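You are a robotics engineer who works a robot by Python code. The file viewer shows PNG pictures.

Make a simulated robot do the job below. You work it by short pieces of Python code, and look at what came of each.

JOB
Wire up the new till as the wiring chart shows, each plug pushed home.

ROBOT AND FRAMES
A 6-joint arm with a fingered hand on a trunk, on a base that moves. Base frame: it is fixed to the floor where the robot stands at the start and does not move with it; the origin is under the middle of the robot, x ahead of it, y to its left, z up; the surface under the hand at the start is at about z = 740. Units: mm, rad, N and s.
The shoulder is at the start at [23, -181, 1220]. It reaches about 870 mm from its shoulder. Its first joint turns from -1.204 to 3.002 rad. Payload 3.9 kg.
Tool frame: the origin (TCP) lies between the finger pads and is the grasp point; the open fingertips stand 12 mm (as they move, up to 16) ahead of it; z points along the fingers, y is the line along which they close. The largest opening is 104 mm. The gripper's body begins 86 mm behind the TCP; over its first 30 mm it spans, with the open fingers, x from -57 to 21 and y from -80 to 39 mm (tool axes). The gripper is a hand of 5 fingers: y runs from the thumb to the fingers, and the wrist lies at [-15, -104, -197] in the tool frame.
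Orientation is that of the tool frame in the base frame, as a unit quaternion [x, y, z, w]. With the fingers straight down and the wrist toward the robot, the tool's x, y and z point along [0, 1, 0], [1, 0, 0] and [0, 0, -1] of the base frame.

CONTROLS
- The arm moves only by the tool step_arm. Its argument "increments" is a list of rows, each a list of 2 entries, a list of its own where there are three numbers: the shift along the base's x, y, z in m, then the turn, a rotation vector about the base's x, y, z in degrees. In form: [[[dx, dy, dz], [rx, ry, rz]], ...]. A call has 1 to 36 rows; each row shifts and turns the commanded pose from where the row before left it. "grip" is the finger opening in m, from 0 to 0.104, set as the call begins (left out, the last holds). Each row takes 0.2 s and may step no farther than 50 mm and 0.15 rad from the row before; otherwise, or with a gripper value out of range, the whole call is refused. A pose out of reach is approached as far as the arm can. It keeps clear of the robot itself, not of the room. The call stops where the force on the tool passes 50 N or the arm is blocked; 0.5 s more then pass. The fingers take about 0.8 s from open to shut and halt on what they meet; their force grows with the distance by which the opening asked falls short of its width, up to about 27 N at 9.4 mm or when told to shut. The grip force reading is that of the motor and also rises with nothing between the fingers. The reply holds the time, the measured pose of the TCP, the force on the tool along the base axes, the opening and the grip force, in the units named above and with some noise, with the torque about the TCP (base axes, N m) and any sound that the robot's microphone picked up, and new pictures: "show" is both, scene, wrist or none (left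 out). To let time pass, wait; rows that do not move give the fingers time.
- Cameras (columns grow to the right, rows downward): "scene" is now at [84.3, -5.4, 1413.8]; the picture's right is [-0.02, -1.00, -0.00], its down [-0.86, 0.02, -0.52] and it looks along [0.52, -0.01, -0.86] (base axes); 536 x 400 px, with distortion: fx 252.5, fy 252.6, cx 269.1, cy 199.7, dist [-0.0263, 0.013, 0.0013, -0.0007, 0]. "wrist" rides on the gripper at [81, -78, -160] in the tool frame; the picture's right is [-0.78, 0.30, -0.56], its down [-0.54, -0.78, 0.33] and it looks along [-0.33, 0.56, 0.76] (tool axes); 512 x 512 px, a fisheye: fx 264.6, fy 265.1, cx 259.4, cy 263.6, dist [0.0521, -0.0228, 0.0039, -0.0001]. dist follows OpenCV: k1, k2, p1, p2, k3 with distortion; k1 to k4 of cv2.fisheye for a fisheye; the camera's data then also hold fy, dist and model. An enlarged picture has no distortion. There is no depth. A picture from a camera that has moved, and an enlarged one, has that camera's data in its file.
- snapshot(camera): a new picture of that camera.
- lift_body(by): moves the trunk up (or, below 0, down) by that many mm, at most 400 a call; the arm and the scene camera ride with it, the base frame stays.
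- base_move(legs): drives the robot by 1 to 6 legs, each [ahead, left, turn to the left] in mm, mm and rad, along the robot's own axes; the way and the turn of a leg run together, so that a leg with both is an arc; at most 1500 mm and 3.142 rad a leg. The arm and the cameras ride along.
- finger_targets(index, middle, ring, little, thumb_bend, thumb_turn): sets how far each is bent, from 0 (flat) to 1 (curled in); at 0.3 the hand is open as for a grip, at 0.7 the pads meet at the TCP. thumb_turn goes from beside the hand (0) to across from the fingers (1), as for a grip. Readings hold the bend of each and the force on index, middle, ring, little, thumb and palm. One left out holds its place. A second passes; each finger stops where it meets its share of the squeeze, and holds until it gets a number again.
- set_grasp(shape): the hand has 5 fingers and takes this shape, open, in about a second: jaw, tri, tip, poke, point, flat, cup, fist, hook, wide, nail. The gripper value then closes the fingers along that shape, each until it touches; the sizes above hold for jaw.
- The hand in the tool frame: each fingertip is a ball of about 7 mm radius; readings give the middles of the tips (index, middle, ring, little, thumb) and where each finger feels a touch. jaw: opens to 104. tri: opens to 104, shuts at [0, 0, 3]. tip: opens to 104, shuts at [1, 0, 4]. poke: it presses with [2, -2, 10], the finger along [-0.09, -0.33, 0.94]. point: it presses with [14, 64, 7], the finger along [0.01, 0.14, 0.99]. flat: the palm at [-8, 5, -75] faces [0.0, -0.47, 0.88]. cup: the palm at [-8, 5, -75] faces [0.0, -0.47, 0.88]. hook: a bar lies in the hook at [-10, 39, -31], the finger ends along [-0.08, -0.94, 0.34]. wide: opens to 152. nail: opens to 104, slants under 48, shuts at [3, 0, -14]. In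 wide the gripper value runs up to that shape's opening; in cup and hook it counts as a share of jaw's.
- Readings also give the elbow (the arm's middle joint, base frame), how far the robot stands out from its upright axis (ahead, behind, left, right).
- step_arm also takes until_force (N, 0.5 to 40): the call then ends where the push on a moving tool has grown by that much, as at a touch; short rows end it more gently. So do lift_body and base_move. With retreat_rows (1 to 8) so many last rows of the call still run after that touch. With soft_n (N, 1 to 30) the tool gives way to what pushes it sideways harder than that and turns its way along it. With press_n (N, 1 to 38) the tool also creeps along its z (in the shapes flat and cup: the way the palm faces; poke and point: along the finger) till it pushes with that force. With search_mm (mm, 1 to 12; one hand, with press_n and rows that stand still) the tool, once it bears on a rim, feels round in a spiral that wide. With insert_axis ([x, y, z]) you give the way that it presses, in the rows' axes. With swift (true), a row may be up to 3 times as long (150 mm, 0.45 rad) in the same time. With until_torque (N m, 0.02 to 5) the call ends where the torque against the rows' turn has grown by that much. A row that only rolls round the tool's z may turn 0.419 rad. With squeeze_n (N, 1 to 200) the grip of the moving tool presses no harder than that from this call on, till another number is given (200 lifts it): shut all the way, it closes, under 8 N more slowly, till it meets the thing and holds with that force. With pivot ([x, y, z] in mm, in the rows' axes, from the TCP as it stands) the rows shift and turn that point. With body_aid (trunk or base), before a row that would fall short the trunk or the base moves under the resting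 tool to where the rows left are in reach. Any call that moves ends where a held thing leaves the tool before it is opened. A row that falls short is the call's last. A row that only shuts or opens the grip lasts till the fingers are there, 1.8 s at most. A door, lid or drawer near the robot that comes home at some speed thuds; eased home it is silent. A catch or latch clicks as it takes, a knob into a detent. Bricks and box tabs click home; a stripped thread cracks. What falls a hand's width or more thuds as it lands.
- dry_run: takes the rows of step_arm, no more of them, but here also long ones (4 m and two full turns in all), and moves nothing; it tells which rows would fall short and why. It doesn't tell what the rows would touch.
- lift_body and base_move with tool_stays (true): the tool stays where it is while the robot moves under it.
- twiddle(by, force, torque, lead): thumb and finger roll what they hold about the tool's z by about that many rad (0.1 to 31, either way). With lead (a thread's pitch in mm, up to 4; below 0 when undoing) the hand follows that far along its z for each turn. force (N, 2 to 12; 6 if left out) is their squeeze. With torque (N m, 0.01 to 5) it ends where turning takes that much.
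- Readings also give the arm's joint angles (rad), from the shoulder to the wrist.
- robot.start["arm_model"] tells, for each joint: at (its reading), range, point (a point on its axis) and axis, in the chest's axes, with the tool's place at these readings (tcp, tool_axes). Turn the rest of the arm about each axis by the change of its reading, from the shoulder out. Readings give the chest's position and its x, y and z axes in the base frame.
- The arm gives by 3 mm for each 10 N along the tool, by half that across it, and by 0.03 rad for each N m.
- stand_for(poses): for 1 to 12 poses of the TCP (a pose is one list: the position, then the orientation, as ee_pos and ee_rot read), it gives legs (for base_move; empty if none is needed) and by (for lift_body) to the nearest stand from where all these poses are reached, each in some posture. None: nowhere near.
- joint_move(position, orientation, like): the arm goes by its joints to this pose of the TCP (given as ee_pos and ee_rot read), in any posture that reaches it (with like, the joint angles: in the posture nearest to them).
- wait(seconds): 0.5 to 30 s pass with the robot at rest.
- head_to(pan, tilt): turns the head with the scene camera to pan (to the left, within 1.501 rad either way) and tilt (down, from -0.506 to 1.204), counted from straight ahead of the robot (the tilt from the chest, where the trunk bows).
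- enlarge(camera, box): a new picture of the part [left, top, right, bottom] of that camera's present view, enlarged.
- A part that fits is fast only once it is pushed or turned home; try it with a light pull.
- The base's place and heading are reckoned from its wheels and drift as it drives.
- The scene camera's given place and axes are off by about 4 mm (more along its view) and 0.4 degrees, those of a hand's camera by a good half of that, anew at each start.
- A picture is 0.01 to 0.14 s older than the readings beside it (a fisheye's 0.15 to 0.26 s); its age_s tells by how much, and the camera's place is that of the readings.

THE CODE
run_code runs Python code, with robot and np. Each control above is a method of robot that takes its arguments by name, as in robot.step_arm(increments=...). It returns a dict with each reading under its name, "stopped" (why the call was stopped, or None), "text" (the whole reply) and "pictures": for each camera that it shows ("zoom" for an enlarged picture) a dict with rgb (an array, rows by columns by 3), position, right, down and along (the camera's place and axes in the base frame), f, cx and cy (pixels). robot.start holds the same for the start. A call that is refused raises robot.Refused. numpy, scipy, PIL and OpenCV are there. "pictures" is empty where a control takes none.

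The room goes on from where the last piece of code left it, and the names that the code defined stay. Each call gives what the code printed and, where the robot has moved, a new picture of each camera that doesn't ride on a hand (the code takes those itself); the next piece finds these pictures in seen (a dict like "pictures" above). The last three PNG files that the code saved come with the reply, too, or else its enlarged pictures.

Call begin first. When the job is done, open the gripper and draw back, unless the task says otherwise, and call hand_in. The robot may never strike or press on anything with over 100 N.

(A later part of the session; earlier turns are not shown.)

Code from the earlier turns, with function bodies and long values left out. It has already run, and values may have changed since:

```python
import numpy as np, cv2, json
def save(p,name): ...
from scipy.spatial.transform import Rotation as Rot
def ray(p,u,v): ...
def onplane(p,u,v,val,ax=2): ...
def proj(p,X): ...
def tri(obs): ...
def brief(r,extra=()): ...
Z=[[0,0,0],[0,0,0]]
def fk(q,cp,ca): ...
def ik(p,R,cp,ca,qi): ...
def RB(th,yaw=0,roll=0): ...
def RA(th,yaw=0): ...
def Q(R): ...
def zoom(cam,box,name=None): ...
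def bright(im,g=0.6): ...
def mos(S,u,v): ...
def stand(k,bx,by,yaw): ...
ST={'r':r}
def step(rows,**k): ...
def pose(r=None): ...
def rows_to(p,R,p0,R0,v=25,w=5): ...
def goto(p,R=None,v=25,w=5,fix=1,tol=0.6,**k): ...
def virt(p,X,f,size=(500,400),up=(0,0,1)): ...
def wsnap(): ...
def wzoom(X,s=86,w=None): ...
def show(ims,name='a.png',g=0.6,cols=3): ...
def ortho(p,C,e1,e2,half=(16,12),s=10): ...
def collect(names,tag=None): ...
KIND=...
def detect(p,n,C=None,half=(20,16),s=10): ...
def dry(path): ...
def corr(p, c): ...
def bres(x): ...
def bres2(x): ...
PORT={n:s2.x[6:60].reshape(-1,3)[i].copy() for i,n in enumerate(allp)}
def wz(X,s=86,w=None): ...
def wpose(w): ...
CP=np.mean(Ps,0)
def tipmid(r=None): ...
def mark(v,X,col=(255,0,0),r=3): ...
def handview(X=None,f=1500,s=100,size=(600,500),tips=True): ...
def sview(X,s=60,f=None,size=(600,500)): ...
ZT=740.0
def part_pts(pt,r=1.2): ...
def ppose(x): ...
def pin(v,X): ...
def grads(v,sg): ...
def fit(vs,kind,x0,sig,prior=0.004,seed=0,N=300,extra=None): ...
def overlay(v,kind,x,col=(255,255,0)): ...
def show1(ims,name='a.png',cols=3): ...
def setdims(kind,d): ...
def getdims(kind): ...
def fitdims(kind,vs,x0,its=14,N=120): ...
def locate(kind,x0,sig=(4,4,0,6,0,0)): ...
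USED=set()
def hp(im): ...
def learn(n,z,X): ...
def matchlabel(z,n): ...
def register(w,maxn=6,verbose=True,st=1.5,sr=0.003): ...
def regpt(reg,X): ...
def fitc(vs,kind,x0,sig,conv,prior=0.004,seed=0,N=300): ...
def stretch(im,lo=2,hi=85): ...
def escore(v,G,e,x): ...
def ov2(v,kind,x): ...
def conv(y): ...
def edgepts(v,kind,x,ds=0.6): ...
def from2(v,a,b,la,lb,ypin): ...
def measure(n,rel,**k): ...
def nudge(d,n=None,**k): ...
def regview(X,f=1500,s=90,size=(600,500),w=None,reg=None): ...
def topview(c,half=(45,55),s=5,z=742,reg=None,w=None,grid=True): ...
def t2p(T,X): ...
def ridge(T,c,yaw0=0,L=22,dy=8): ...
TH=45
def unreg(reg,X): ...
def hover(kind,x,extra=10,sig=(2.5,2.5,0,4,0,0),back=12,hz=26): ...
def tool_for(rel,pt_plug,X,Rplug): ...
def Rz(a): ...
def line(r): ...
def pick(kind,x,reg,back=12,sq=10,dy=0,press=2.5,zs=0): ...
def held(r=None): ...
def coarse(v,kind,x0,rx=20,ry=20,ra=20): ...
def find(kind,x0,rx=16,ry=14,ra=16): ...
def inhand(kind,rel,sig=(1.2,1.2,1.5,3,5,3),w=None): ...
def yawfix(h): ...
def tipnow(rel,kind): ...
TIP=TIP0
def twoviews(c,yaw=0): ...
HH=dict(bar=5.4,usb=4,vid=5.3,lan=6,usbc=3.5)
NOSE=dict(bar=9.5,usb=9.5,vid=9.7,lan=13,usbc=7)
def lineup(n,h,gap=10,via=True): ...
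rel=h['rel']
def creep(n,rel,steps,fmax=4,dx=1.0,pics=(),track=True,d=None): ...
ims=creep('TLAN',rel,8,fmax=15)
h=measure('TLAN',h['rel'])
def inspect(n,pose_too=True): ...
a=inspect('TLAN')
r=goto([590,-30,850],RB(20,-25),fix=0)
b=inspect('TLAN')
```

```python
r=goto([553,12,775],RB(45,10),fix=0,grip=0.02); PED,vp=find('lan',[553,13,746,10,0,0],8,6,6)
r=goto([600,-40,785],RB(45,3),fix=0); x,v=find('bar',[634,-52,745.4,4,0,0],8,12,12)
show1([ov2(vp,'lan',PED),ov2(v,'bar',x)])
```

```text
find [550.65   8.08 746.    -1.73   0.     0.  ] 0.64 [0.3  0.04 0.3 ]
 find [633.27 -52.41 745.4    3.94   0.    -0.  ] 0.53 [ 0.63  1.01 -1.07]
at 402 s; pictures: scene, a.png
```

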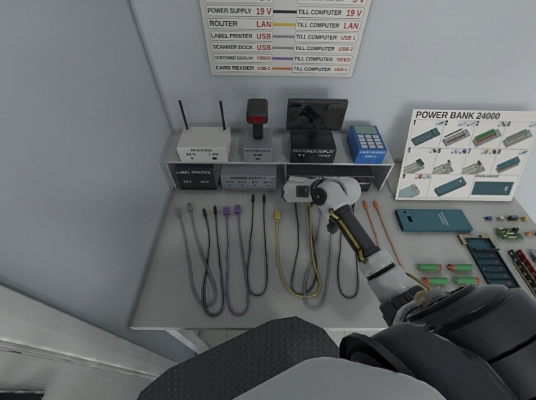

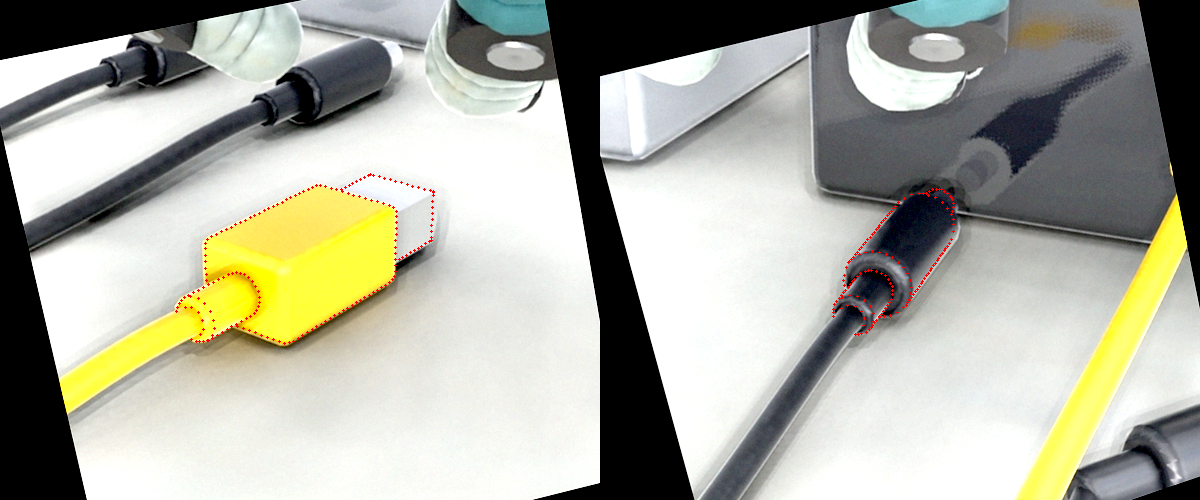

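```python
def pick(kind,x,reg,back=12,sq=10,dy=0,press=2.5,zs=0,pre=0):
    t,Rp=ppose(x); C=unreg(reg,t+Rp@[-back,dy,0]); R=RB(TH,x[3]); C[2]=ZT+8.8+zs
    r=goto(C+[0,0,5]-R@TIP,R,tol=1.2)
    r=step([[[0,0,-0.001],[0,0,0]]]*12,until_force=press); s=f" down {r['ee_pos']} {r['finger forces']}"
    r=step([[[0,0,-pre/1000],[0,0,0]],Z,Z,Z]); print(s,r['ee_pos'],r['mean force'])
    r=step([Z]*4,grip=0.0,squeeze_n=sq); f=r['fingertips']
    print(' shut',r['ee_pos'],r['finger_gap'],r['gripper_force'],r['finger forces'],r.get('mean force'),f[0],f[4],'d',round(f[0][1]-f[4][1],1),r['stopped'])
    p0,R0=pose(); return (R0.T@(unreg(reg,t)-p0),R0.T@Rp)
def depth(h):
    f=np.array(ST['r']['fingertips']); m=(f[0]+f[4])/2; d=h['rel'][1].T@(m-h['rel'][0]); 
    up=h['R0']@(m-h['rel'][0]-h['rel'][1][:,0]*d[0]); print(' tips at',round(d[0],1),'along, off axis',up,'ypr',h['x'][3:],'sc',round(h['sc'],2),'d',round(f[0][1]-f[4][1],1))
x,v=hover('bar',x,extra=8,hz=20)
rel=pick('bar',x,v['reg'],back=12,sq=3,pre=1.0)
r=step([[[-0.001,0,0.003],[0,0,0]]]*2+[Z]*2); line(r)
h=inhand('bar',rel,sig=(1.2,1.2,2,3,4,0)); depth(h); show1([h['im']])
```

```text
locate [633.05 -53.46 745.4    2.19   0.     0.  ] 0.6 [ 0.45 -1.09  0.26]
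 down [618.4, -51.4, 751.2] [0.0, 0.0, 0.0, 0.1, 0.4, 0.0] [618.1, -51.6, 750.8] [-0.11, 0.16, 2.43]
 shut [616.7, -49.5, 751.2] 2.7 4.0 [6.7, 0.0, 0.0, 0.0, 3.1, 0.1] [-0.12, 0.7, 3.58] [1.5, 10.8, 4.9] [-0.3, -10.6, 2.8] d 21.4 None
[616.3, -53.4, 754.7] [-0.11, -0.15, 0.35] [0.02, -0.02, -0.01] 2.7 3.1 [3.5, 0.0, 0.0, 0.1, 3.4, 0.0] [1.6, 10.5, 4.9] [0.5, -11.0, 2.7] [[2.4, 5.0, 5.8], None, None, None, [2.3, -6.2, 4.2]] None
 tips at -13.1 along, off axis [-0.14  1.16  5.02] ypr [ 2.35 -1.03  0.  ] sc 0.53 d 21.5
at 410 s; pictures: scene, a.png
```

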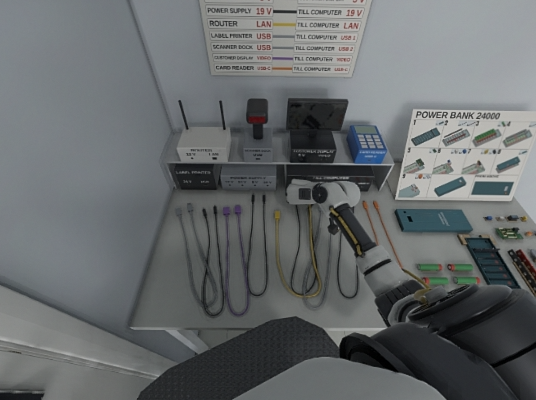

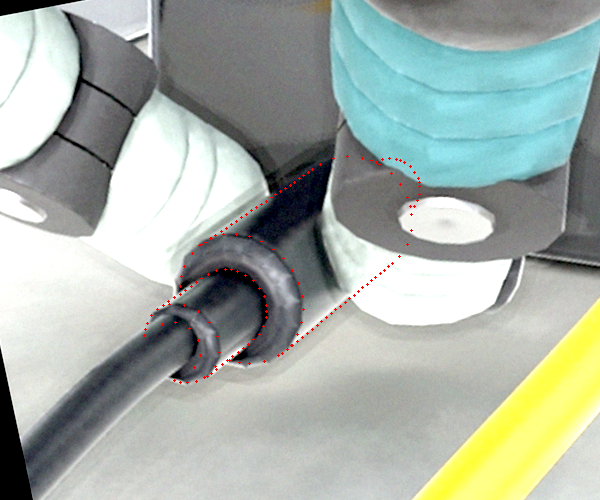

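```python
def toped(h,ped,pk,yaw,zc=7,back=13,v=7):
    kind=h['kind']; rel=h['rel']; t,Rp=ppose(ped); Cp=t+Rp@[-back,0,0]; zr=ZT+2*HH[pk]+HH[kind]
    R=Rz(yaw-h['x'][3])@h['R0']; c=rel[0]+rel[1]@[-13,0,0]
    P=np.r_[Cp[:2],zr+zc]-R@c; p0=pose()[0]
    if p0[2]<P[2]-2: r=goto([p0[0]-3,p0[1],P[2]],None,v=v,fix=0)
    r=goto(P,R,v=v,w=3,fix=0); print(' held',held(),r['ee_pos'])
def onped(h,ped,pk,back=13):
    kind=h['kind']; ST['r']=robot.wait(seconds=0.5); w=wsnap(); reg=register(w,verbose=False,maxn=4)
    t,Rp=ppose(ped); v=regview(t+Rp@[-13,0,0],f=1700,s=80,w=w,reg=reg); ped2,sc=fit([v],pk,ped,[2,2,0,4,0,0])
    h=inhand(kind,h['rel'],w=w); depth(h); c=regpt(reg,h['t']+h['R']@[-13,0,0]); t,Rp=ppose(ped2); Cp=t+Rp@[-back,0,0]; Cp[2]=ZT+2*HH[pk]+HH[kind]
    print(' ped',ped2,round(sc,2),'to go',Cp-c); return h,ped2,Cp-c,ov2(v,pk,ped2)
toped(h,PED,'lan',8)
h,PED,d,o=onped(h,PED,'lan'); show1([o,h['im']])
```

```text
held True [533.7, 10.0, 774.3]
 tips at -12.1 along, off axis [-0.54  0.58  5.  ] ypr [ 9.86 -4.97 -0.  ] sc 0.57 d 21.1
 ped [550.49   7.97 746.    -2.39  -0.     0.  ] 0.55 to go [ 0.55  0.84 -9.99]
at 415 s; pictures: scene, a.png
```

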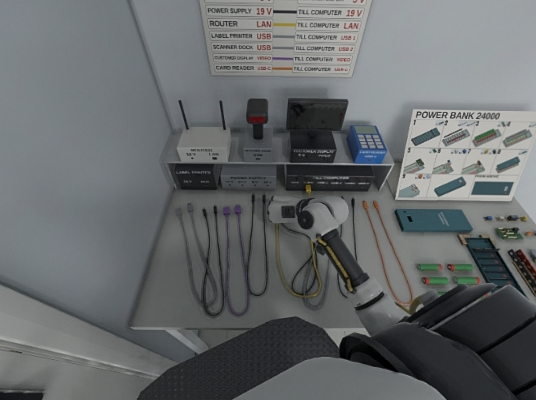

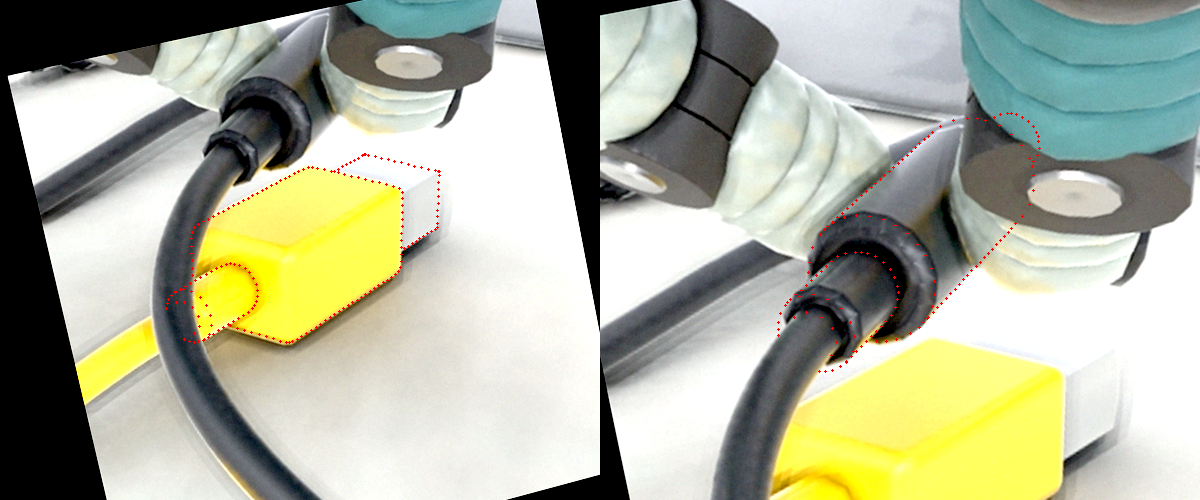

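```python
p0,R0=pose(); c=h['rel'][0]+h['rel'][1]@[-13,0,0]; R=Rz(16)@R0; ax=R@h['rel'][1][:,0]
R=Rot.from_rotvec(np.cross([0,0,1],ax)*np.radians(3)).as_matrix()@R
r=goto(p0+R0@c+d+[0,0,3]-R@c,R,v=4,w=3,fix=0)
h,PED,d,o=onped(h,PED,'lan')
r=nudge(d+[0,0,-0.7]); r=step([Z]*3); line(r); a=handview(f=2000,s=80)
r=step([Z]*3,grip=0.0135); line(r); b=handview(f=2000,s=80)
show1([o,bright(a['rgb']),bright(b['rgb'])])
```

```text
tips at -11.8 along, off axis [-0.33  0.35  4.58] ypr [28.27 -1.58  0.  ] sc 0.56 d 21.1
 ped [549.6    7.81 746.    -2.07  -0.     0.  ] 0.46 to go [-0.65 -0.24 -2.58]
[533.8, 10.4, 763.4] [0.36, -0.09, 1.87] [0.0, -0.07, 0.0] 4.4 3.0 [3.7, 0.0, 0.1, 0.0, 4.0, 0.1] [1.4, 9.8, 3.8] [0.2, -11.3, 2.6] [[1.4, 5.0, 4.9], None, None, None, [1.7, -5.3, 4.2]] None
[534.6, 10.6, 764.3] [-0.02, 0.1, 0.49] [-0.01, -0.01, 0.0] 10.9 0.1 [0.1, 0.1, 0.0, 0.0, 0.1, 0.0] [1.2, 14.1, 3.9] [0.1, -15.1, 3.0] None None
at 420 s; pictures: scene, a.png
```

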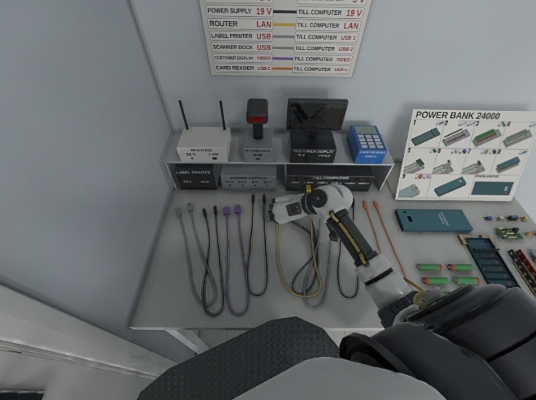

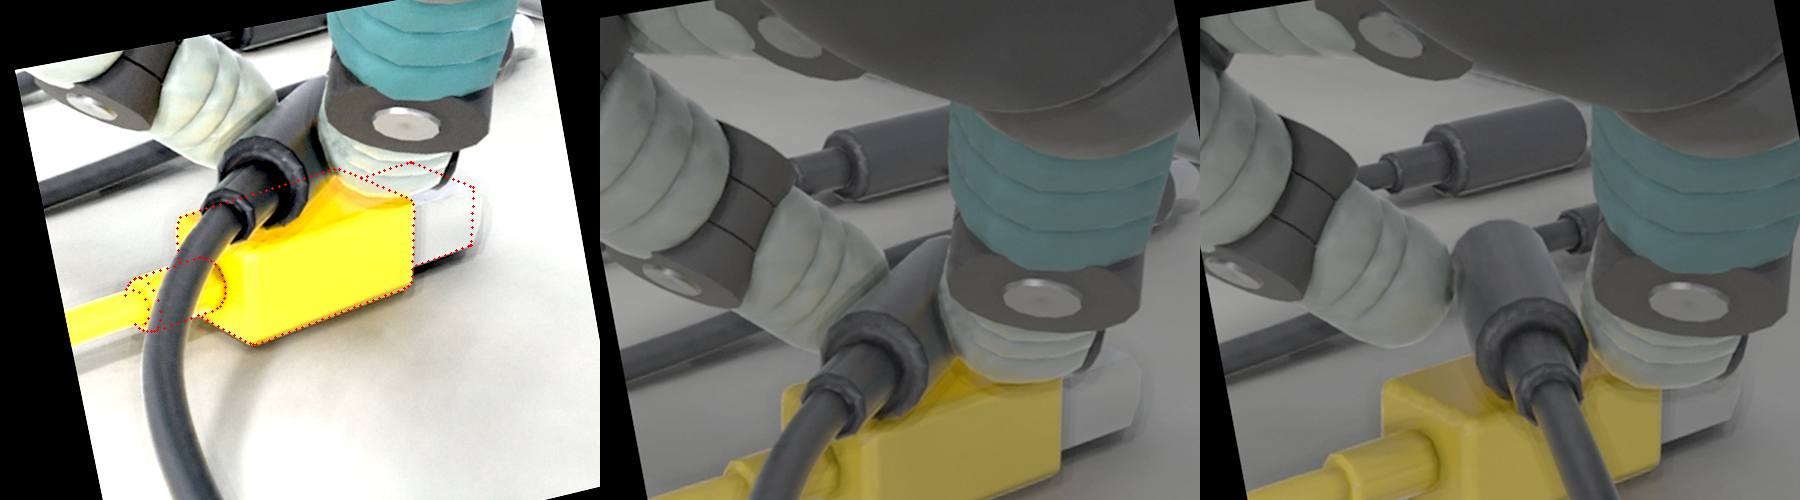

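```python
ST['r']=robot.wait(seconds=0.5); w=wsnap(); p0,R0=wpose(w); reg=register(w,verbose=False,maxn=4)
c=p0+R0@(h['rel'][0]+h['rel'][1]@[-13,0,0]); Rp=Rz(60)
rel=(R0.T@(c+Rp@[13,0,0]-p0),R0.T@Rp)
h=inhand('bar',rel,sig=(2,2,0.7,8,4,0),w=w); depth(h); print(regpt(reg,h['t']))
show1([h['im']])
```

```text
tips at -13.2 along, off axis [-0.42  0.04  3.84] ypr [56.86 -2.91 -0.  ] sc 0.55 d 29.2
[544.91  21.19 758.67]
at 421 s; pictures: scene, a.png
```

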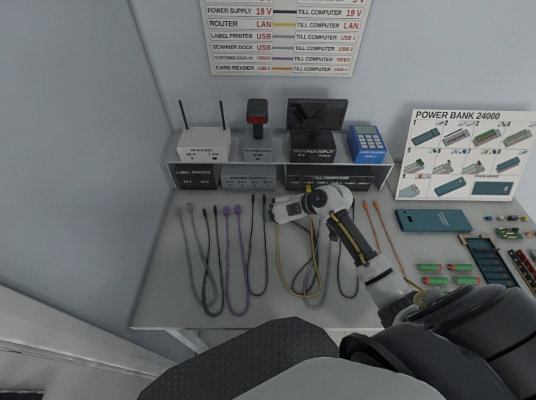

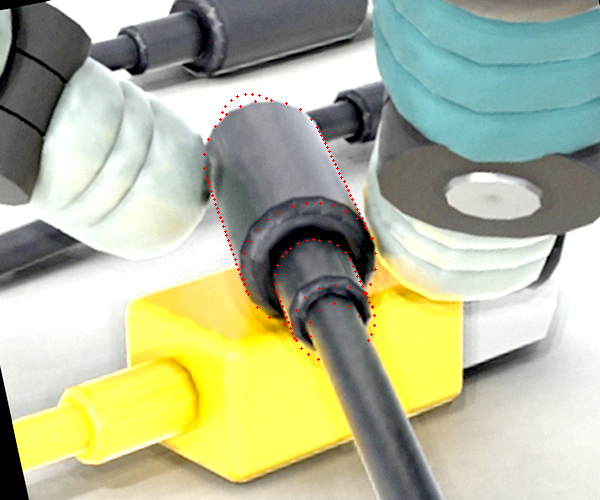

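```python
p0,R0=pose(); R=Rz(10)@R0
r=step([[[0,0,0],[0,0,5]]]*2+[Z],pivot=[float(a) for a in R0@TIP])
r=step([[[0,0,-0.001],[0,0,0]]]*5,until_force=3); line(r)
r=step([Z]*4,grip=0,squeeze_n=8); line(r); a=handview(f=2000,s=80)
r=step([Z]*6,grip=0,squeeze_n=16); line(r); b=handview(f=2000,s=80)
show([a,b])
```

```text
[534.0, 10.0, 759.0] None [-0.01, -0.03, 0.02] 17.0 3.2 [2.1, 0.0, 0.1, 0.0, 2.6, 0.0] [1.1, 14.3, 3.4] [-0.4, -14.2, 1.9] [[4.3, 10.1, 4.0], None, None, None, [1.3, -10.8, 6.7]] None
[533.6, 9.3, 760.0] [0.48, -0.19, 3.5] [-0.01, 0.03, -0.04] 12.3 7.8 [5.7, 0.0, 0.1, 0.1, 6.9, 0.0] [0.4, 10.9, 3.0] [0.1, -11.1, 1.0] [[3.6, 7.4, 3.6], None, None, None, [0.9, -10.7, 7.5]] None
[535.0, 8.9, 758.0] [0.3, 0.01, 2.88] [-0.01, -0.02, 0.0] 0.0 9.0 [0.5, 0.0, 0.0, 0.1, 0.6, 0.0] [2.0, 4.7, 3.9] [-0.6, -4.7, 4.7] [[-3.0, 3.6, 0.1], None, None, None, [-3.1, 0.9, 1.1]] stopped in row 6: the held thing left the tool; the commanded pose is now the measured one
at 426 s; pictures: scene, a.png
```

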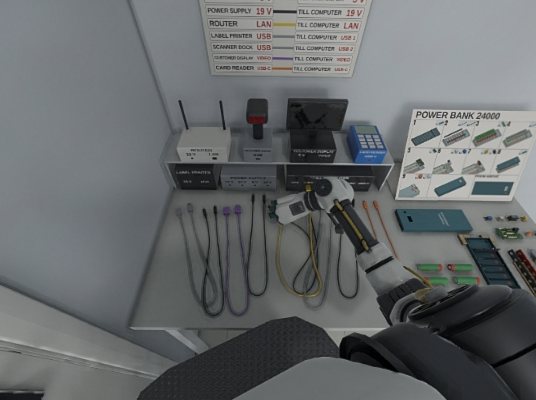

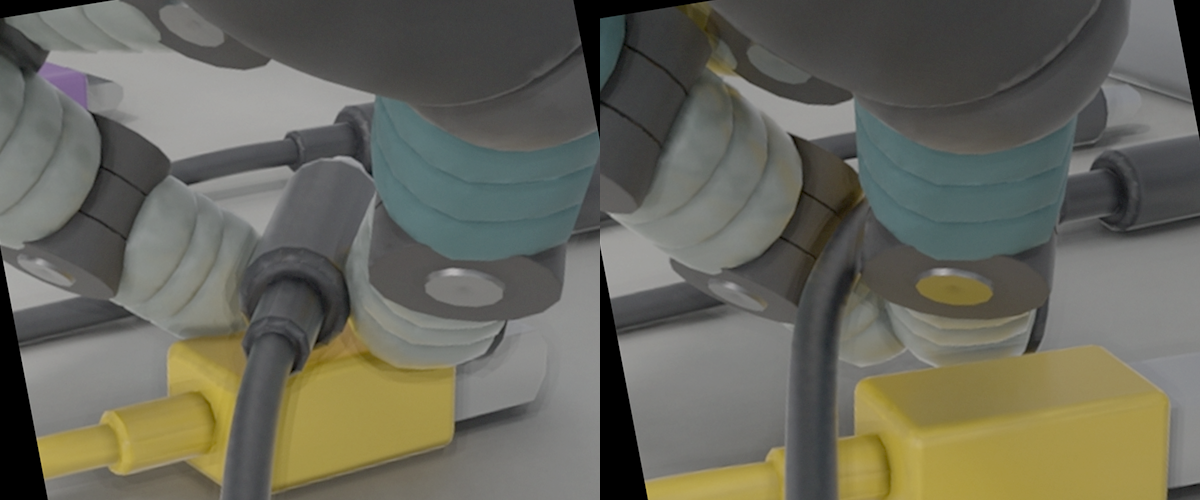

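```python
ST['r']=robot.wait(seconds=0.5); line(ST['r'])
a=handview(pose()[0]+[0,0,8],f=1000,s=150); c=sview(pose()[0],60); show([a,c])
```

```text
[535.0, 8.9, 758.0] [0.26, 0.29, -0.22] [-0.03, -0.02, 0.0] 0.0 7.3 [0.0, 0.0, 0.1, 0.1, 0.0, 0.0] [2.3, 4.5, 4.1] [-1.1, -2.2, 4.3] None None
at 427 s; pictures: scene, a.png
```

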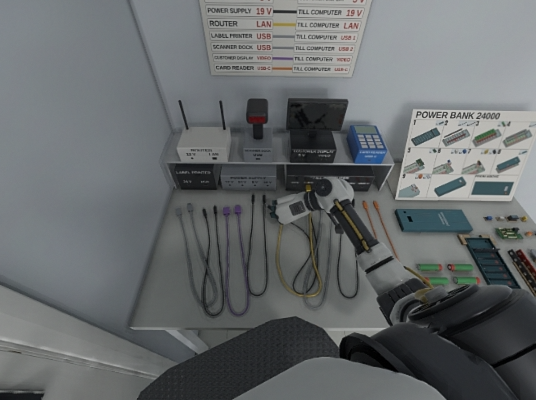

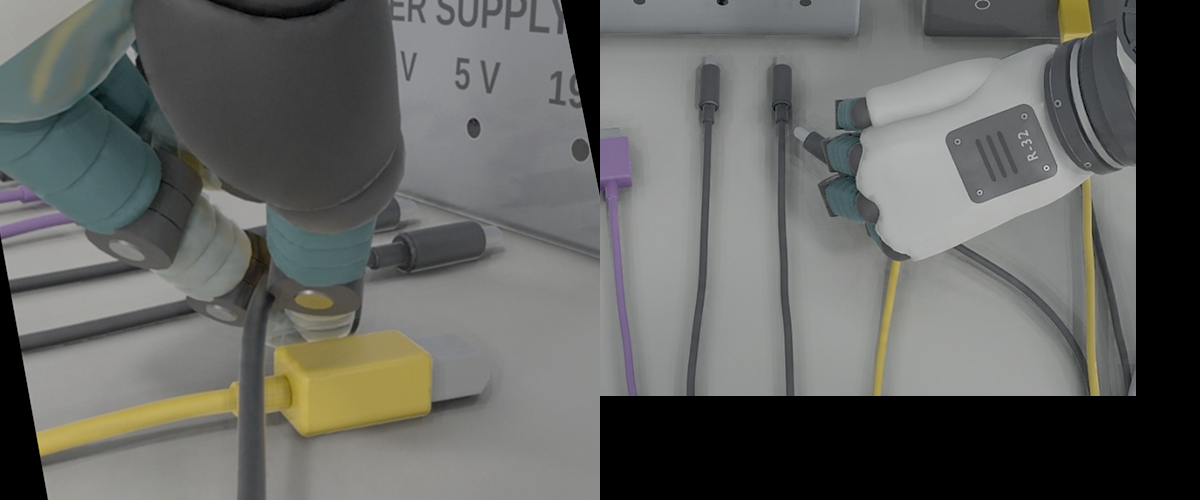

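```python
r=step([Z]*4,grip=0.03,squeeze_n=4); r=nudge([0,0,15],n=5); a=handview(f=800,s=180)
r=nudge([0,0,25]); r=goto([560,-40,860],RB(22,5),fix=0); ST['r']=robot.wait(seconds=0.5)
w=wsnap(); T=topview((540,0),half=(130,100),s=3,w=w,z=744); show1([bright(a['rgb']),T['show']])
```

```text
at 434 s; pictures: scene, a.png
```

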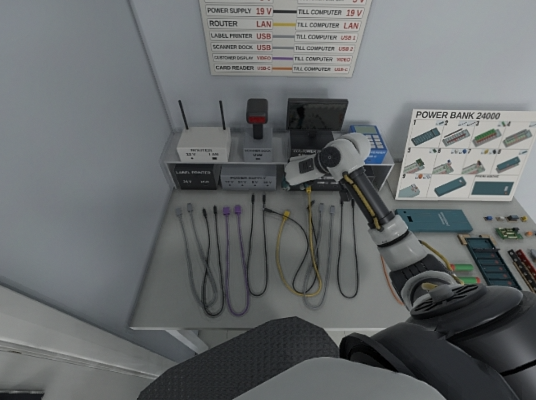

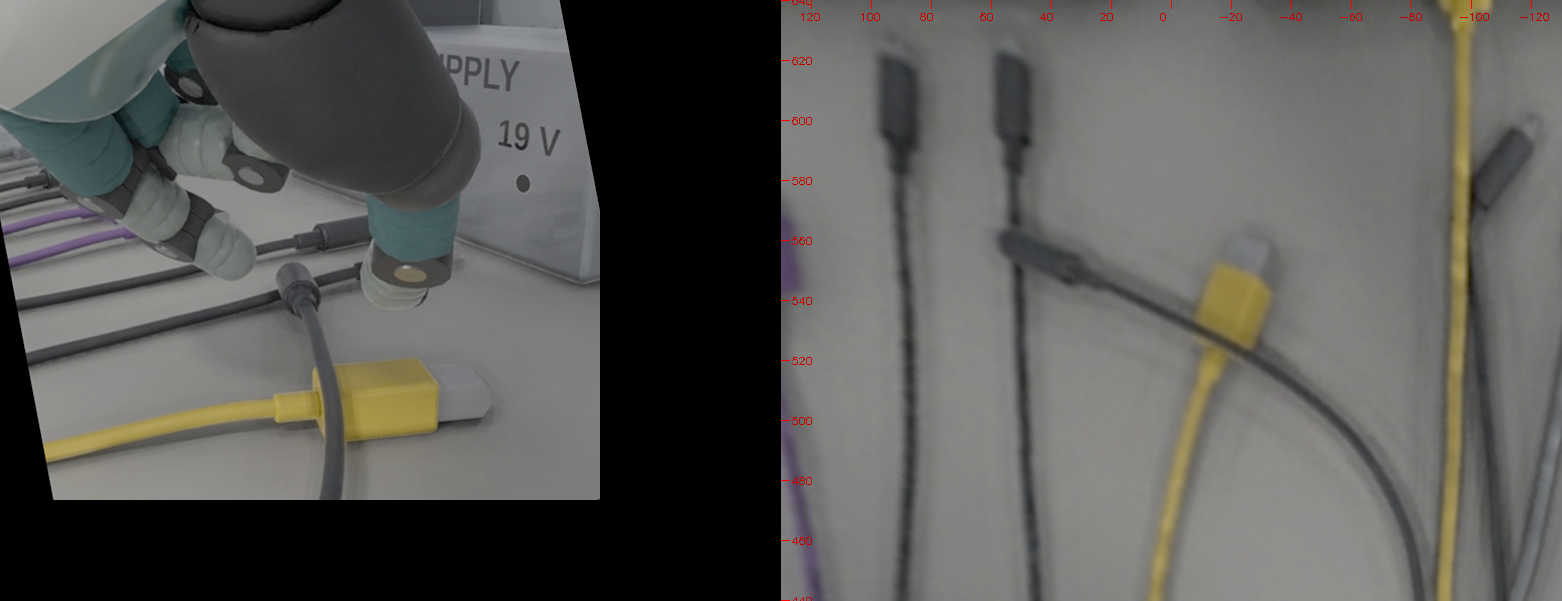

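```python
v1=regview([553,42,747],f=2200,s=70)
print(dry([([550,40,800],RB(45,58)),([550,40,755],RB(45,58))])[:200])
r=goto([550,40,785],RB(45,58),fix=0,grip=0.02); brief(r,['joint angles','elbow']); ST['r']=robot.wait(seconds=0.5)
v2=regview([553,42,747],f=1800,s=80)
x,sc=coarse(v1,'bar',[557,53,747,72,0,0],6,6,8); x,sc=fit([v1,v2],'bar',x,[2,2,2,4,5,0],prior=0.001); print(x,sc)
show1([ov2(v1,'bar',x),ov2(v2,'bar',x)])
```

```text
every row is in reach
fingertips at the last pose, as now bent (base frame): [[532.0, 54.0, 753.0], [539.0, 15.0, 796.0], [544.0, 19.0, 813.0], [547.0, 20.0, 825.0], [570.0, 30.0, 754.0]]
t=436.9 pos=[547.5, 39.8, 786.3] rot=[-0.449, 0.807, 0.19, 0.335] F=[0.2, 0.0, -0.7] T=[0.01, 0.01, 0.01] gap=17.2 gf=0.0 ff=[0.0, 0.1, 0.0, 0.0, 0.0, 0.0] stop=None
  joint angles=[0.464, 0.429, 0.0, 1.328, 1.374, -1.637, -2.412]
  elbow=[256.0, -175.5, 956.1]
[559.39  51.09 748.14  64.88   6.76   0.  ] 0.5956441392594096
at 437 s; pictures: scene, a.png
```

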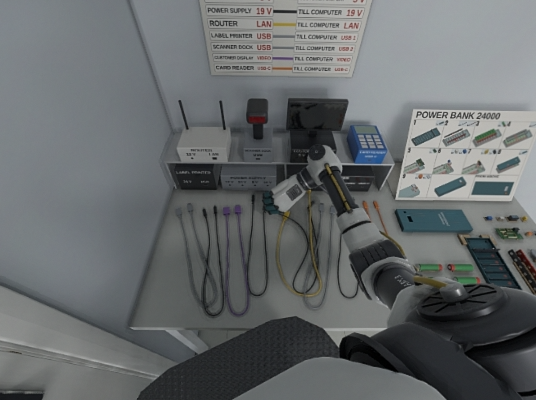

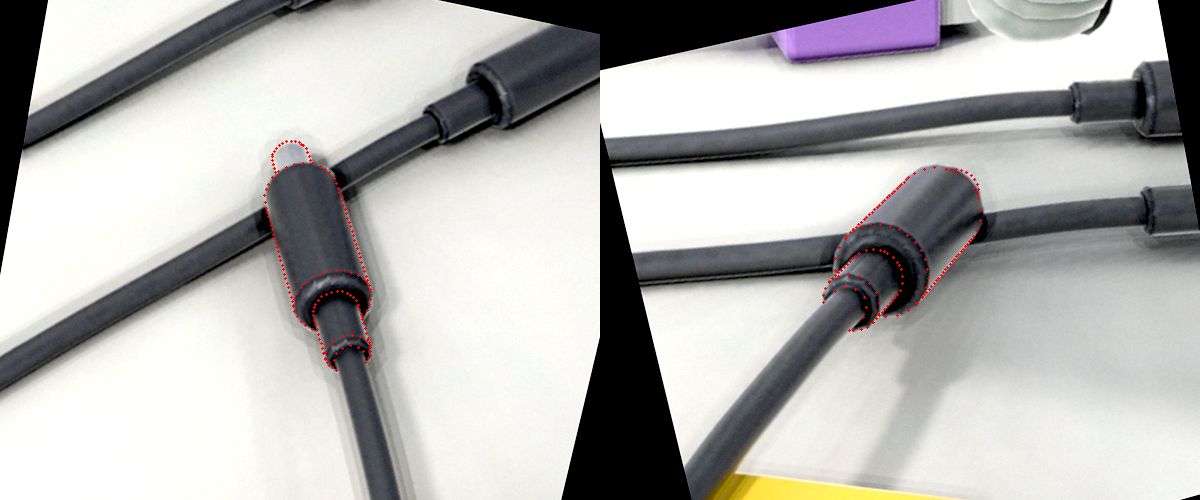

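```python
def tipsat(C,R,tol=0.6,n=3):
    # bring the fingertips' middle to C (port frame), checked by the camera
    for i in range(n):
        ST['r']=robot.wait(seconds=0.5); w=wsnap(); reg=register(w,verbose=False,maxn=4); p0,R0=wpose(w); e=C-regpt(reg,p0+R0@TIP)
        if np.abs(e).max()<tol: break
        nudge(e)
    print(' tipsat',e); return reg
t,Rp=ppose(x); C=t+Rp@[-14,0,0]; R=RB(42,63)
r=goto(C+[0,0,14]-R@TIP,R,fix=0); reg=tipsat(C+[0,0,12],R)
r=step([[[0,0,-0.001],[0,0,0]]]*12,until_force=3); line(r)
r=step([Z]*4,grip=0,squeeze_n=6); line(r)
p0,R0=pose(); rel=(R0.T@(t-p0),R0.T@Rp)
r=step([[[0,0,0.003],[0,0,0]]]*2+[Z]*2); line(r)
h=inhand('bar',rel,sig=(1.2,1.2,2,3,4,0)); depth(h); show1([h['im']])
```

```text
tipsat [ 0.05 -0.47  0.87]
[551.4, 36.5, 753.3] None [0.03, 0.02, 0.01] 17.2 0.1 [0.6, 0.1, 0.0, 0.0, 0.0, 0.0] [-0.4, 17.0, 4.7] [-0.1, -17.9, 3.2] [[3.9, 18.5, 13.1], None, None, None, None] None
[551.3, 36.0, 753.5] [-0.25, 0.12, 1.52] [0.05, 0.02, -0.02] 3.9 3.4 [5.2, 0.0, 0.0, 0.1, 3.4, 0.1] [1.4, 9.4, 5.5] [-0.6, -11.4, 2.9] [[1.4, 6.9, 7.4], None, None, None, [-0.7, -5.8, 2.8]] None
[550.7, 36.6, 757.7] [-0.23, -0.09, 0.31] [0.02, -0.05, -0.01] 3.7 3.6 [3.2, 0.0, 0.1, 0.0, 3.3, 0.0] [0.6, 10.3, 5.2] [-0.6, -11.4, 2.9] [[0.1, 5.1, 4.3], None, None, None, [-0.3, -5.7, 2.7]] None
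 tips at -14.1 along, off axis [-0.8  0.4 -0.1] ypr [62.76  5.57 -0.  ] sc 0.59 d 21.7
at 447 s; pictures: scene, a.png
```

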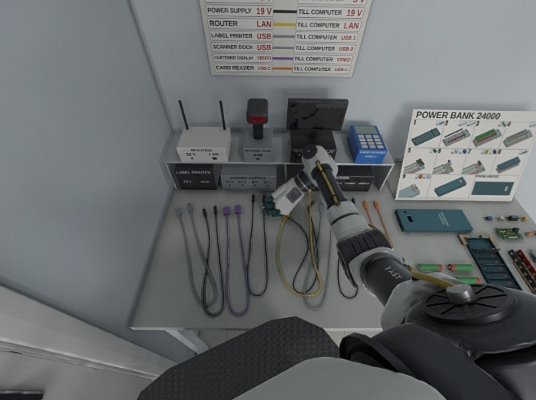

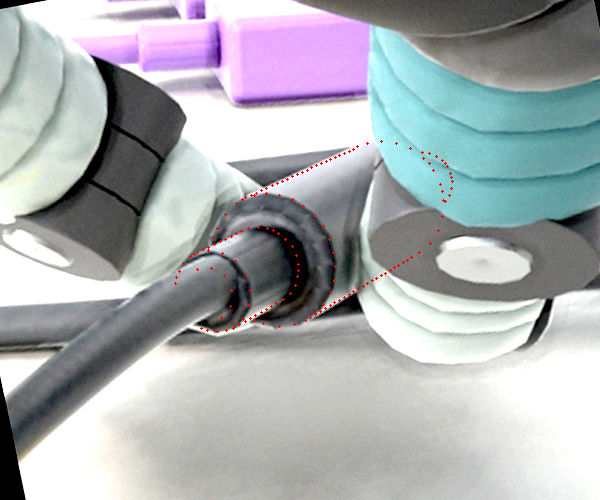

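```python
ims=[]
for sq in (10,15):
    r=step([Z]*6,grip=0,squeeze_n=sq); line(r)
    if not held(): break
    h=inhand('bar',h['rel']); depth(h); ims.append(h['im'])
ST['r']=robot.wait(seconds=3); line(ST['r']); h=inhand('bar',h['rel']); depth(h); ims.append(h['im'])
show1(ims)
```

```text
[550.9, 36.5, 757.7] [-0.05, -0.16, -0.23] [0.03, 0.01, -0.03] 3.6 4.6 [4.3, 0.0, 0.0, 0.0, 4.4, 0.1] [1.0, 8.9, 5.4] [-0.6, -11.4, 2.9] [[-0.4, 5.4, 4.4], None, None, None, [1.2, -5.4, 3.8]] None
 tips at -14.7 along, off axis [ 0.39 -0.22 -0.1 ] ypr [61.23  4.6  -0.  ] sc 0.5 d 20.3
[550.9, 36.6, 757.7] [0.16, 0.15, 0.07] [-0.01, -0.07, -0.01] 3.5 6.8 [7.0, 0.0, 0.0, 0.1, 7.0, 0.0] [1.3, 9.2, 3.8] [-0.2, -10.8, 3.1] [[-0.1, 4.9, 4.1], None, None, None, [-0.5, -5.8, 2.9]] None
 tips at -16.7 along, off axis [ 0.75 -0.38  0.31] ypr [61.43  4.3   0.  ] sc 0.49 d 20.0
[550.9, 36.6, 757.7] [0.06, 0.13, -0.07] [0.0, 0.0, -0.01] 3.5 6.7 [7.0, 0.0, 0.0, 0.0, 6.9, 0.0] [1.3, 9.2, 3.8] [-0.2, -10.8, 3.1] [[0.8, 4.4, 3.9], None, None, None, [0.0, -6.3, 2.9]] None
 tips at -16.8 along, off axis [ 0.44 -0.25  0.06] ypr [59.82  3.2  -0.  ] sc 0.5 d 20.0
at 453 s; pictures: scene, a.png
```

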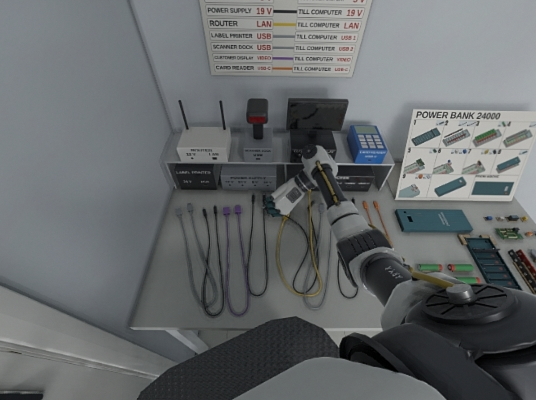

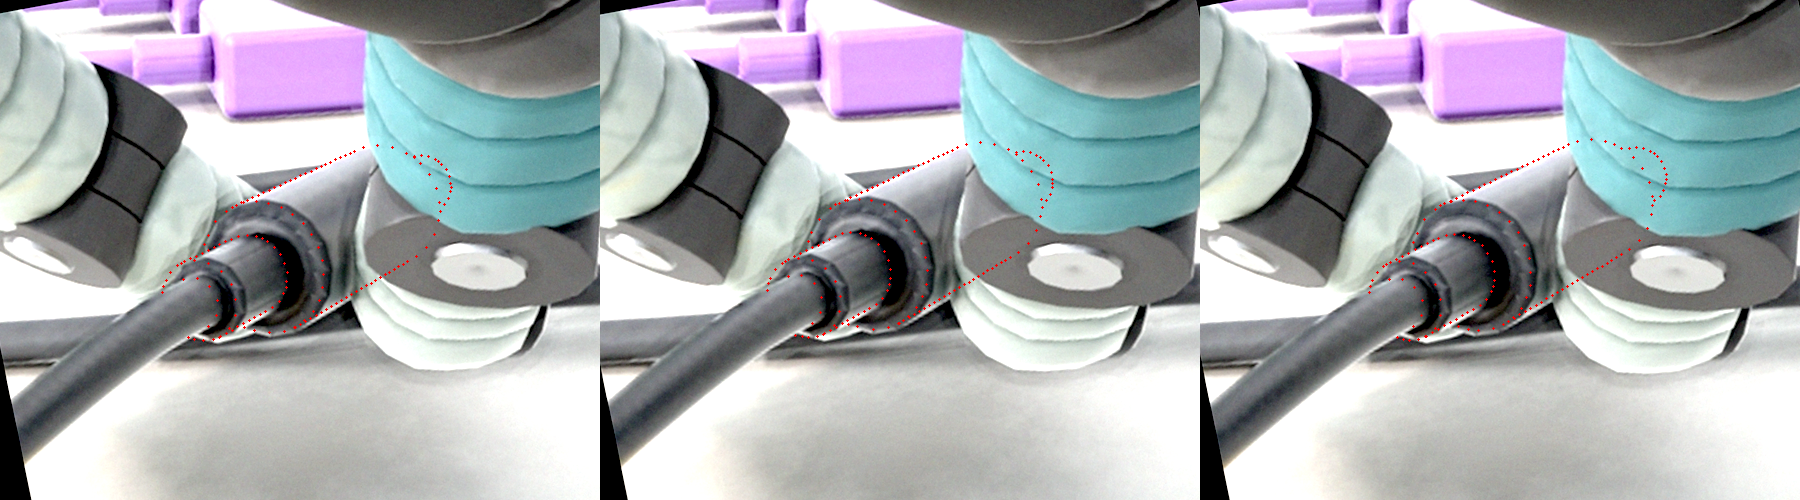

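```python
ims=[]; relk=h['rel']
for sq in (21,200):
    r=step([Z]*6,grip=0,squeeze_n=sq); line(r); ims.append(handview(f=2200,s=70))
    if not held(): break
ST['r']=robot.wait(seconds=3); line(ST['r']); ims.append(handview(f=2200,s=70))
show(ims)
```

```text
[550.9, 36.6, 757.7] [-0.04, -0.15, -0.02] [0.03, 0.02, 0.0] 3.5 9.6 [8.6, 0.0, 0.1, 0.1, 9.0, 0.0] [2.9, 9.0, 4.9] [-0.2, -10.8, 3.1] [[0.8, 4.4, 3.1], None, None, None, [-0.1, -5.1, 2.9]] None
[550.9, 36.6, 757.7] [-0.13, 0.01, -0.36] [-0.03, 0.02, -0.01] 2.9 12.0 [12.2, 0.0, 0.1, 0.0, 12.3, 0.1] [0.9, 8.6, 4.7] [1.7, -10.9, 2.7] [[-0.4, 5.5, 4.6], None, None, None, [0.1, -5.5, 2.9]] None
[550.9, 36.6, 757.7] [0.09, -0.13, -0.22] [-0.01, -0.01, 0.01] 2.8 12.5 [11.4, 0.0, 0.1, 0.1, 11.5, 0.0] [0.9, 8.6, 4.7] [0.5, -9.7, 2.4] [[0.4, 4.8, 4.2], None, None, None, [-0.5, -4.9, 2.7]] None
at 459 s; pictures: scene, a.png
```

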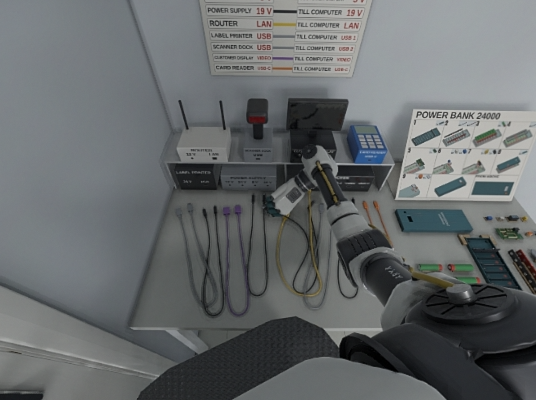

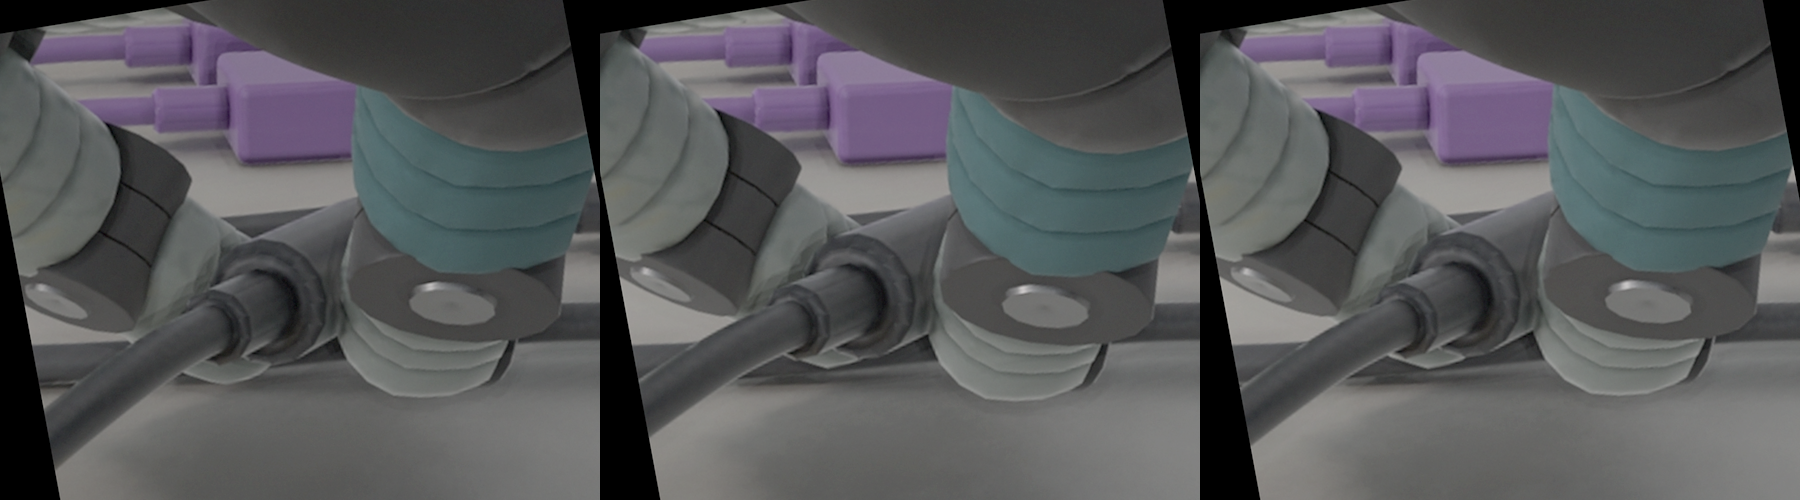

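```python
def recentre(h,along=None,yoff=None):
    # slide the fitted plug along the camera's ray so that the tips sit at 'along' on its axis
    t,Rr=h['rel']; f=np.array(ST['r']['fingertips']); m=(f[0]+f[4])/2; c=t+Rr@[-26,0,0]; d=c-CP; d/=np.linalg.norm(d)
    s=((m-t)@Rr[:,0]-along)/(d@Rr[:,0]); return (t+s*d,Rr)
rel=recentre(h,-14); h['rel']=rel
r=nudge([0,0,22]); r=goto([575,0,785],RB(46,30),v=10,w=4,fix=0); r=goto([595,-45,780],RB(48,0),v=10,w=4,fix=0); line(r)
ST['r']=robot.wait(seconds=0.5); h=inhand('bar',rel,sig=(0.8,1.2,1.5,4,5,0)); depth(h); a=h['im']
h=lineup('T19',h,gap=8); depth(h); show1([a,h['im']])
```

```text
[595.2, -46.1, 780.3] None [0.0, 0.0, 0.02] 2.8 11.8 [11.2, 0.0, 0.1, 0.1, 11.5, 0.0] [0.9, 8.6, 4.7] [0.5, -9.7, 2.4] [[0.2, 4.1, 3.5], None, None, None, [-0.2, -5.5, 3.1]] None
 tips at -14.5 along, off axis [ 0.12  0.73 -0.99] ypr [-5.64 -2.51  0.  ] sc 0.53 d 18.3
[613.8, -51.5, 772.7] None [0.0, 0.05, 0.01] 2.8 11.9 [11.2, 0.1, 0.0, 0.0, 11.3, 0.0] [0.9, 8.6, 4.7] [0.5, -9.7, 2.4] [[-0.1, 4.7, 4.1], None, None, None, [-0.6, -5.1, 2.6]] None
 meas T19: port-tip=[ 6.46 -0.27 -1.94] ypr=[ 1.89  1.01 -0.  ] sc=0.54 sp=0.1 reg=[ 0.19 -0.58 -0.26] pinch=[-0.68 -1.52  3.42]
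 tips at -13.9 along, off axis [-0.05  0.92 -1.1 ] ypr [ 1.89  1.01 -0.  ] sc 0.54 d 18.3
at 466 s; pictures: scene, a.png
```

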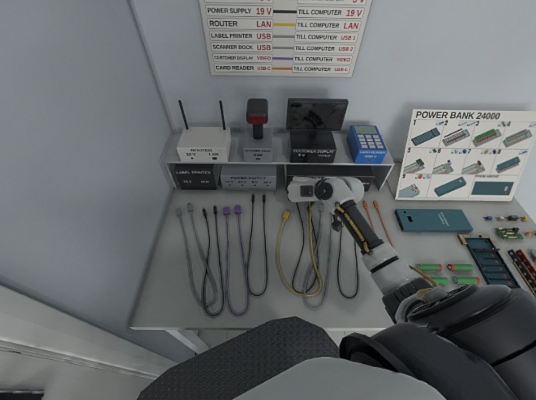

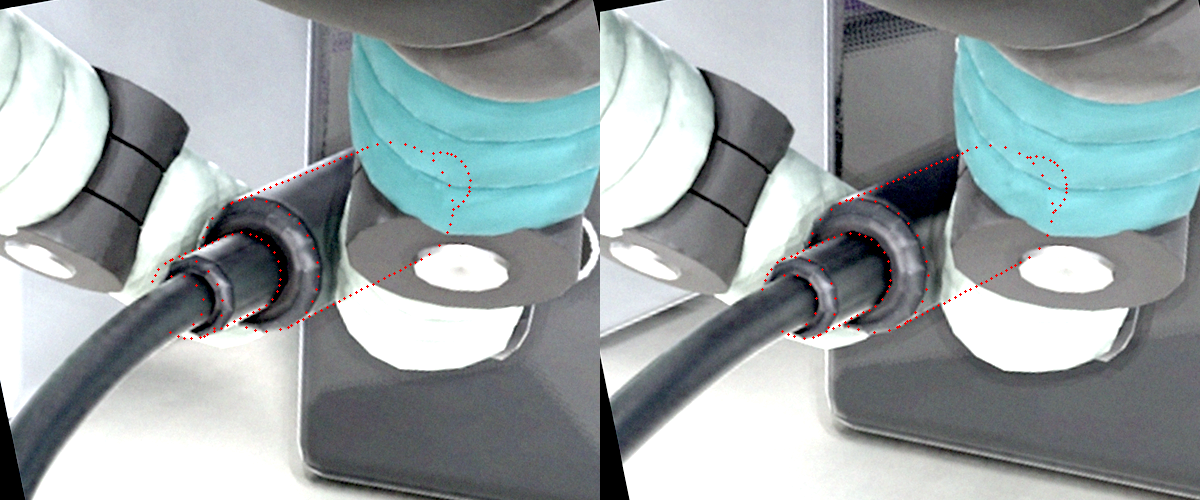

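```python
def centre(n,rel,gap=2.5,tol=0.45,tries=6):
    kind=KIND[n]
    for i in range(tries):
        e=PORT[n]-tipnow(rel,kind)[0]
        if np.abs(e[1:]).max()<tol and abs(e[0]-gap)<1.5: break
        d=e-[gap,0,0]; nudge(d*(1 if np.abs(d[1:]).max()>1.2 else 0.7))
    print(' centred',e,i); return e
rel=h['rel']; centre('T19',rel)
h=measure('T19',rel); 
ims=creep('T19',rel,7,fmax=4.5)
h2=measure('T19',rel); depth(h2); show1([h['im'],h2['im']])
```

```text
centred [ 2.52  0.22 -0.04] 5
 meas T19: port-tip=[ 3.5   1.36 -0.06] ypr=[ 1.48  1.1  -0.  ] sc=0.54 sp=0.1 reg=[-0.25  0.29  0.22] pinch=[-0.07 -2.31  2.55]
0 err [ 1.24  0.89 -0.23] F [-0.25  0.01 -0.44] T [-0.03, 0.0, 0.0] 12.3 12.1 0.1   
1 err [0.16 0.59 0.69] F [0.06 0.09 0.  ] T [0.0, 0.01, 0.0] 12.3 12.1 0.1   
2 err [-0.72  0.11  0.64] F [-0.05 -0.1  -0.35] T [0.0, 0.0, -0.03] 12.3 12.0 0.1   
3 err [-1.12  0.82 -0.71] F [-1.69 -0.25  0.02] T [0.01, 0.04, 0.0] 12.5 12.5 0.0   
4 err [-3.68  0.14  0.24] F [-1.49 -0.4  -0.28] T [-0.01, 0.0, 0.04] 0.4 0.1 0.1   
5 err [-3.27  0.39  0.21] F [-0.01  0.   -0.29] T [0.01, 0.0, 0.03] 0.1 0.0 0.1   
6 err [-4.41  0.78 -0.38] F [-0.5  -0.46 -0.66] T [0.01, 0.01, -0.01] 0.3 0.1 0.1   
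 meas T19: port-tip=[-3.99  1.09 -0.36] ypr=[ 2.53 -3.27  0.  ] sc=0.28 sp=5.2 reg=[ 0.67  0.24 -0.9 ] pinch=[ 0.95 -2.16  4.33]
 tips at -12.5 along, off axis [-0.13  1.33  1.26] ypr [ 2.53 -3.27  0.  ] sc 0.28 d 8.5
at 482 s; pictures: scene, a.png
```

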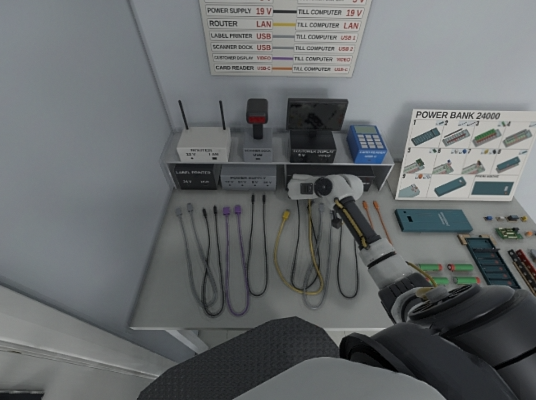

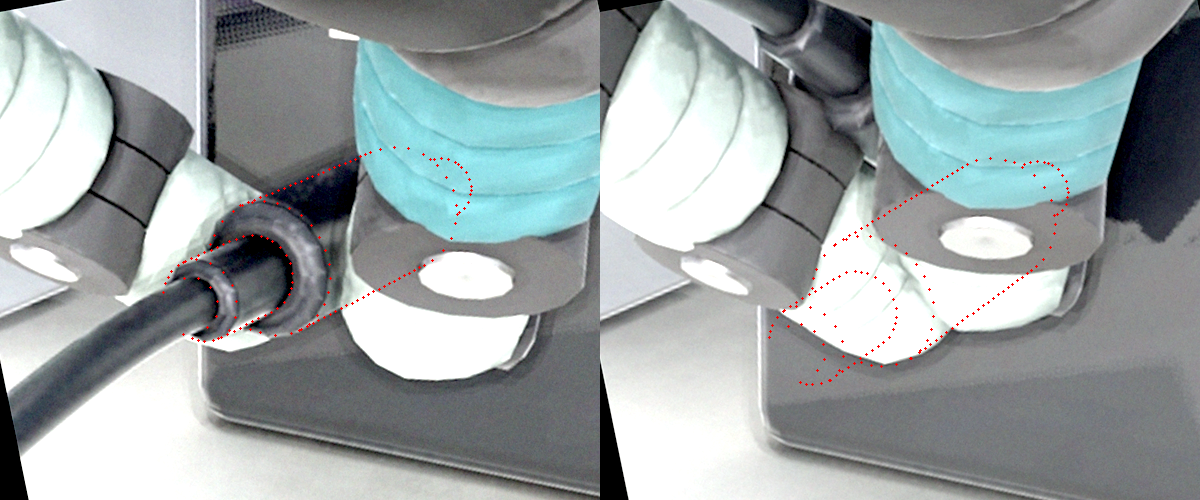

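```python
a=handview(pose()[0]+[0,0,10],f=900,s=160)
r=step([Z]*4,grip=0.022,squeeze_n=4); b=handview(pose()[0]+[0,0,5],f=900,s=160)
r=nudge([-25,0,0]); ST['r']=robot.wait(seconds=0.5); c=handview(PORT['T19']-[15,0,5],f=1000,s=140); show([a,b,c])
```

```text
at 486 s; pictures: scene, a.png
```

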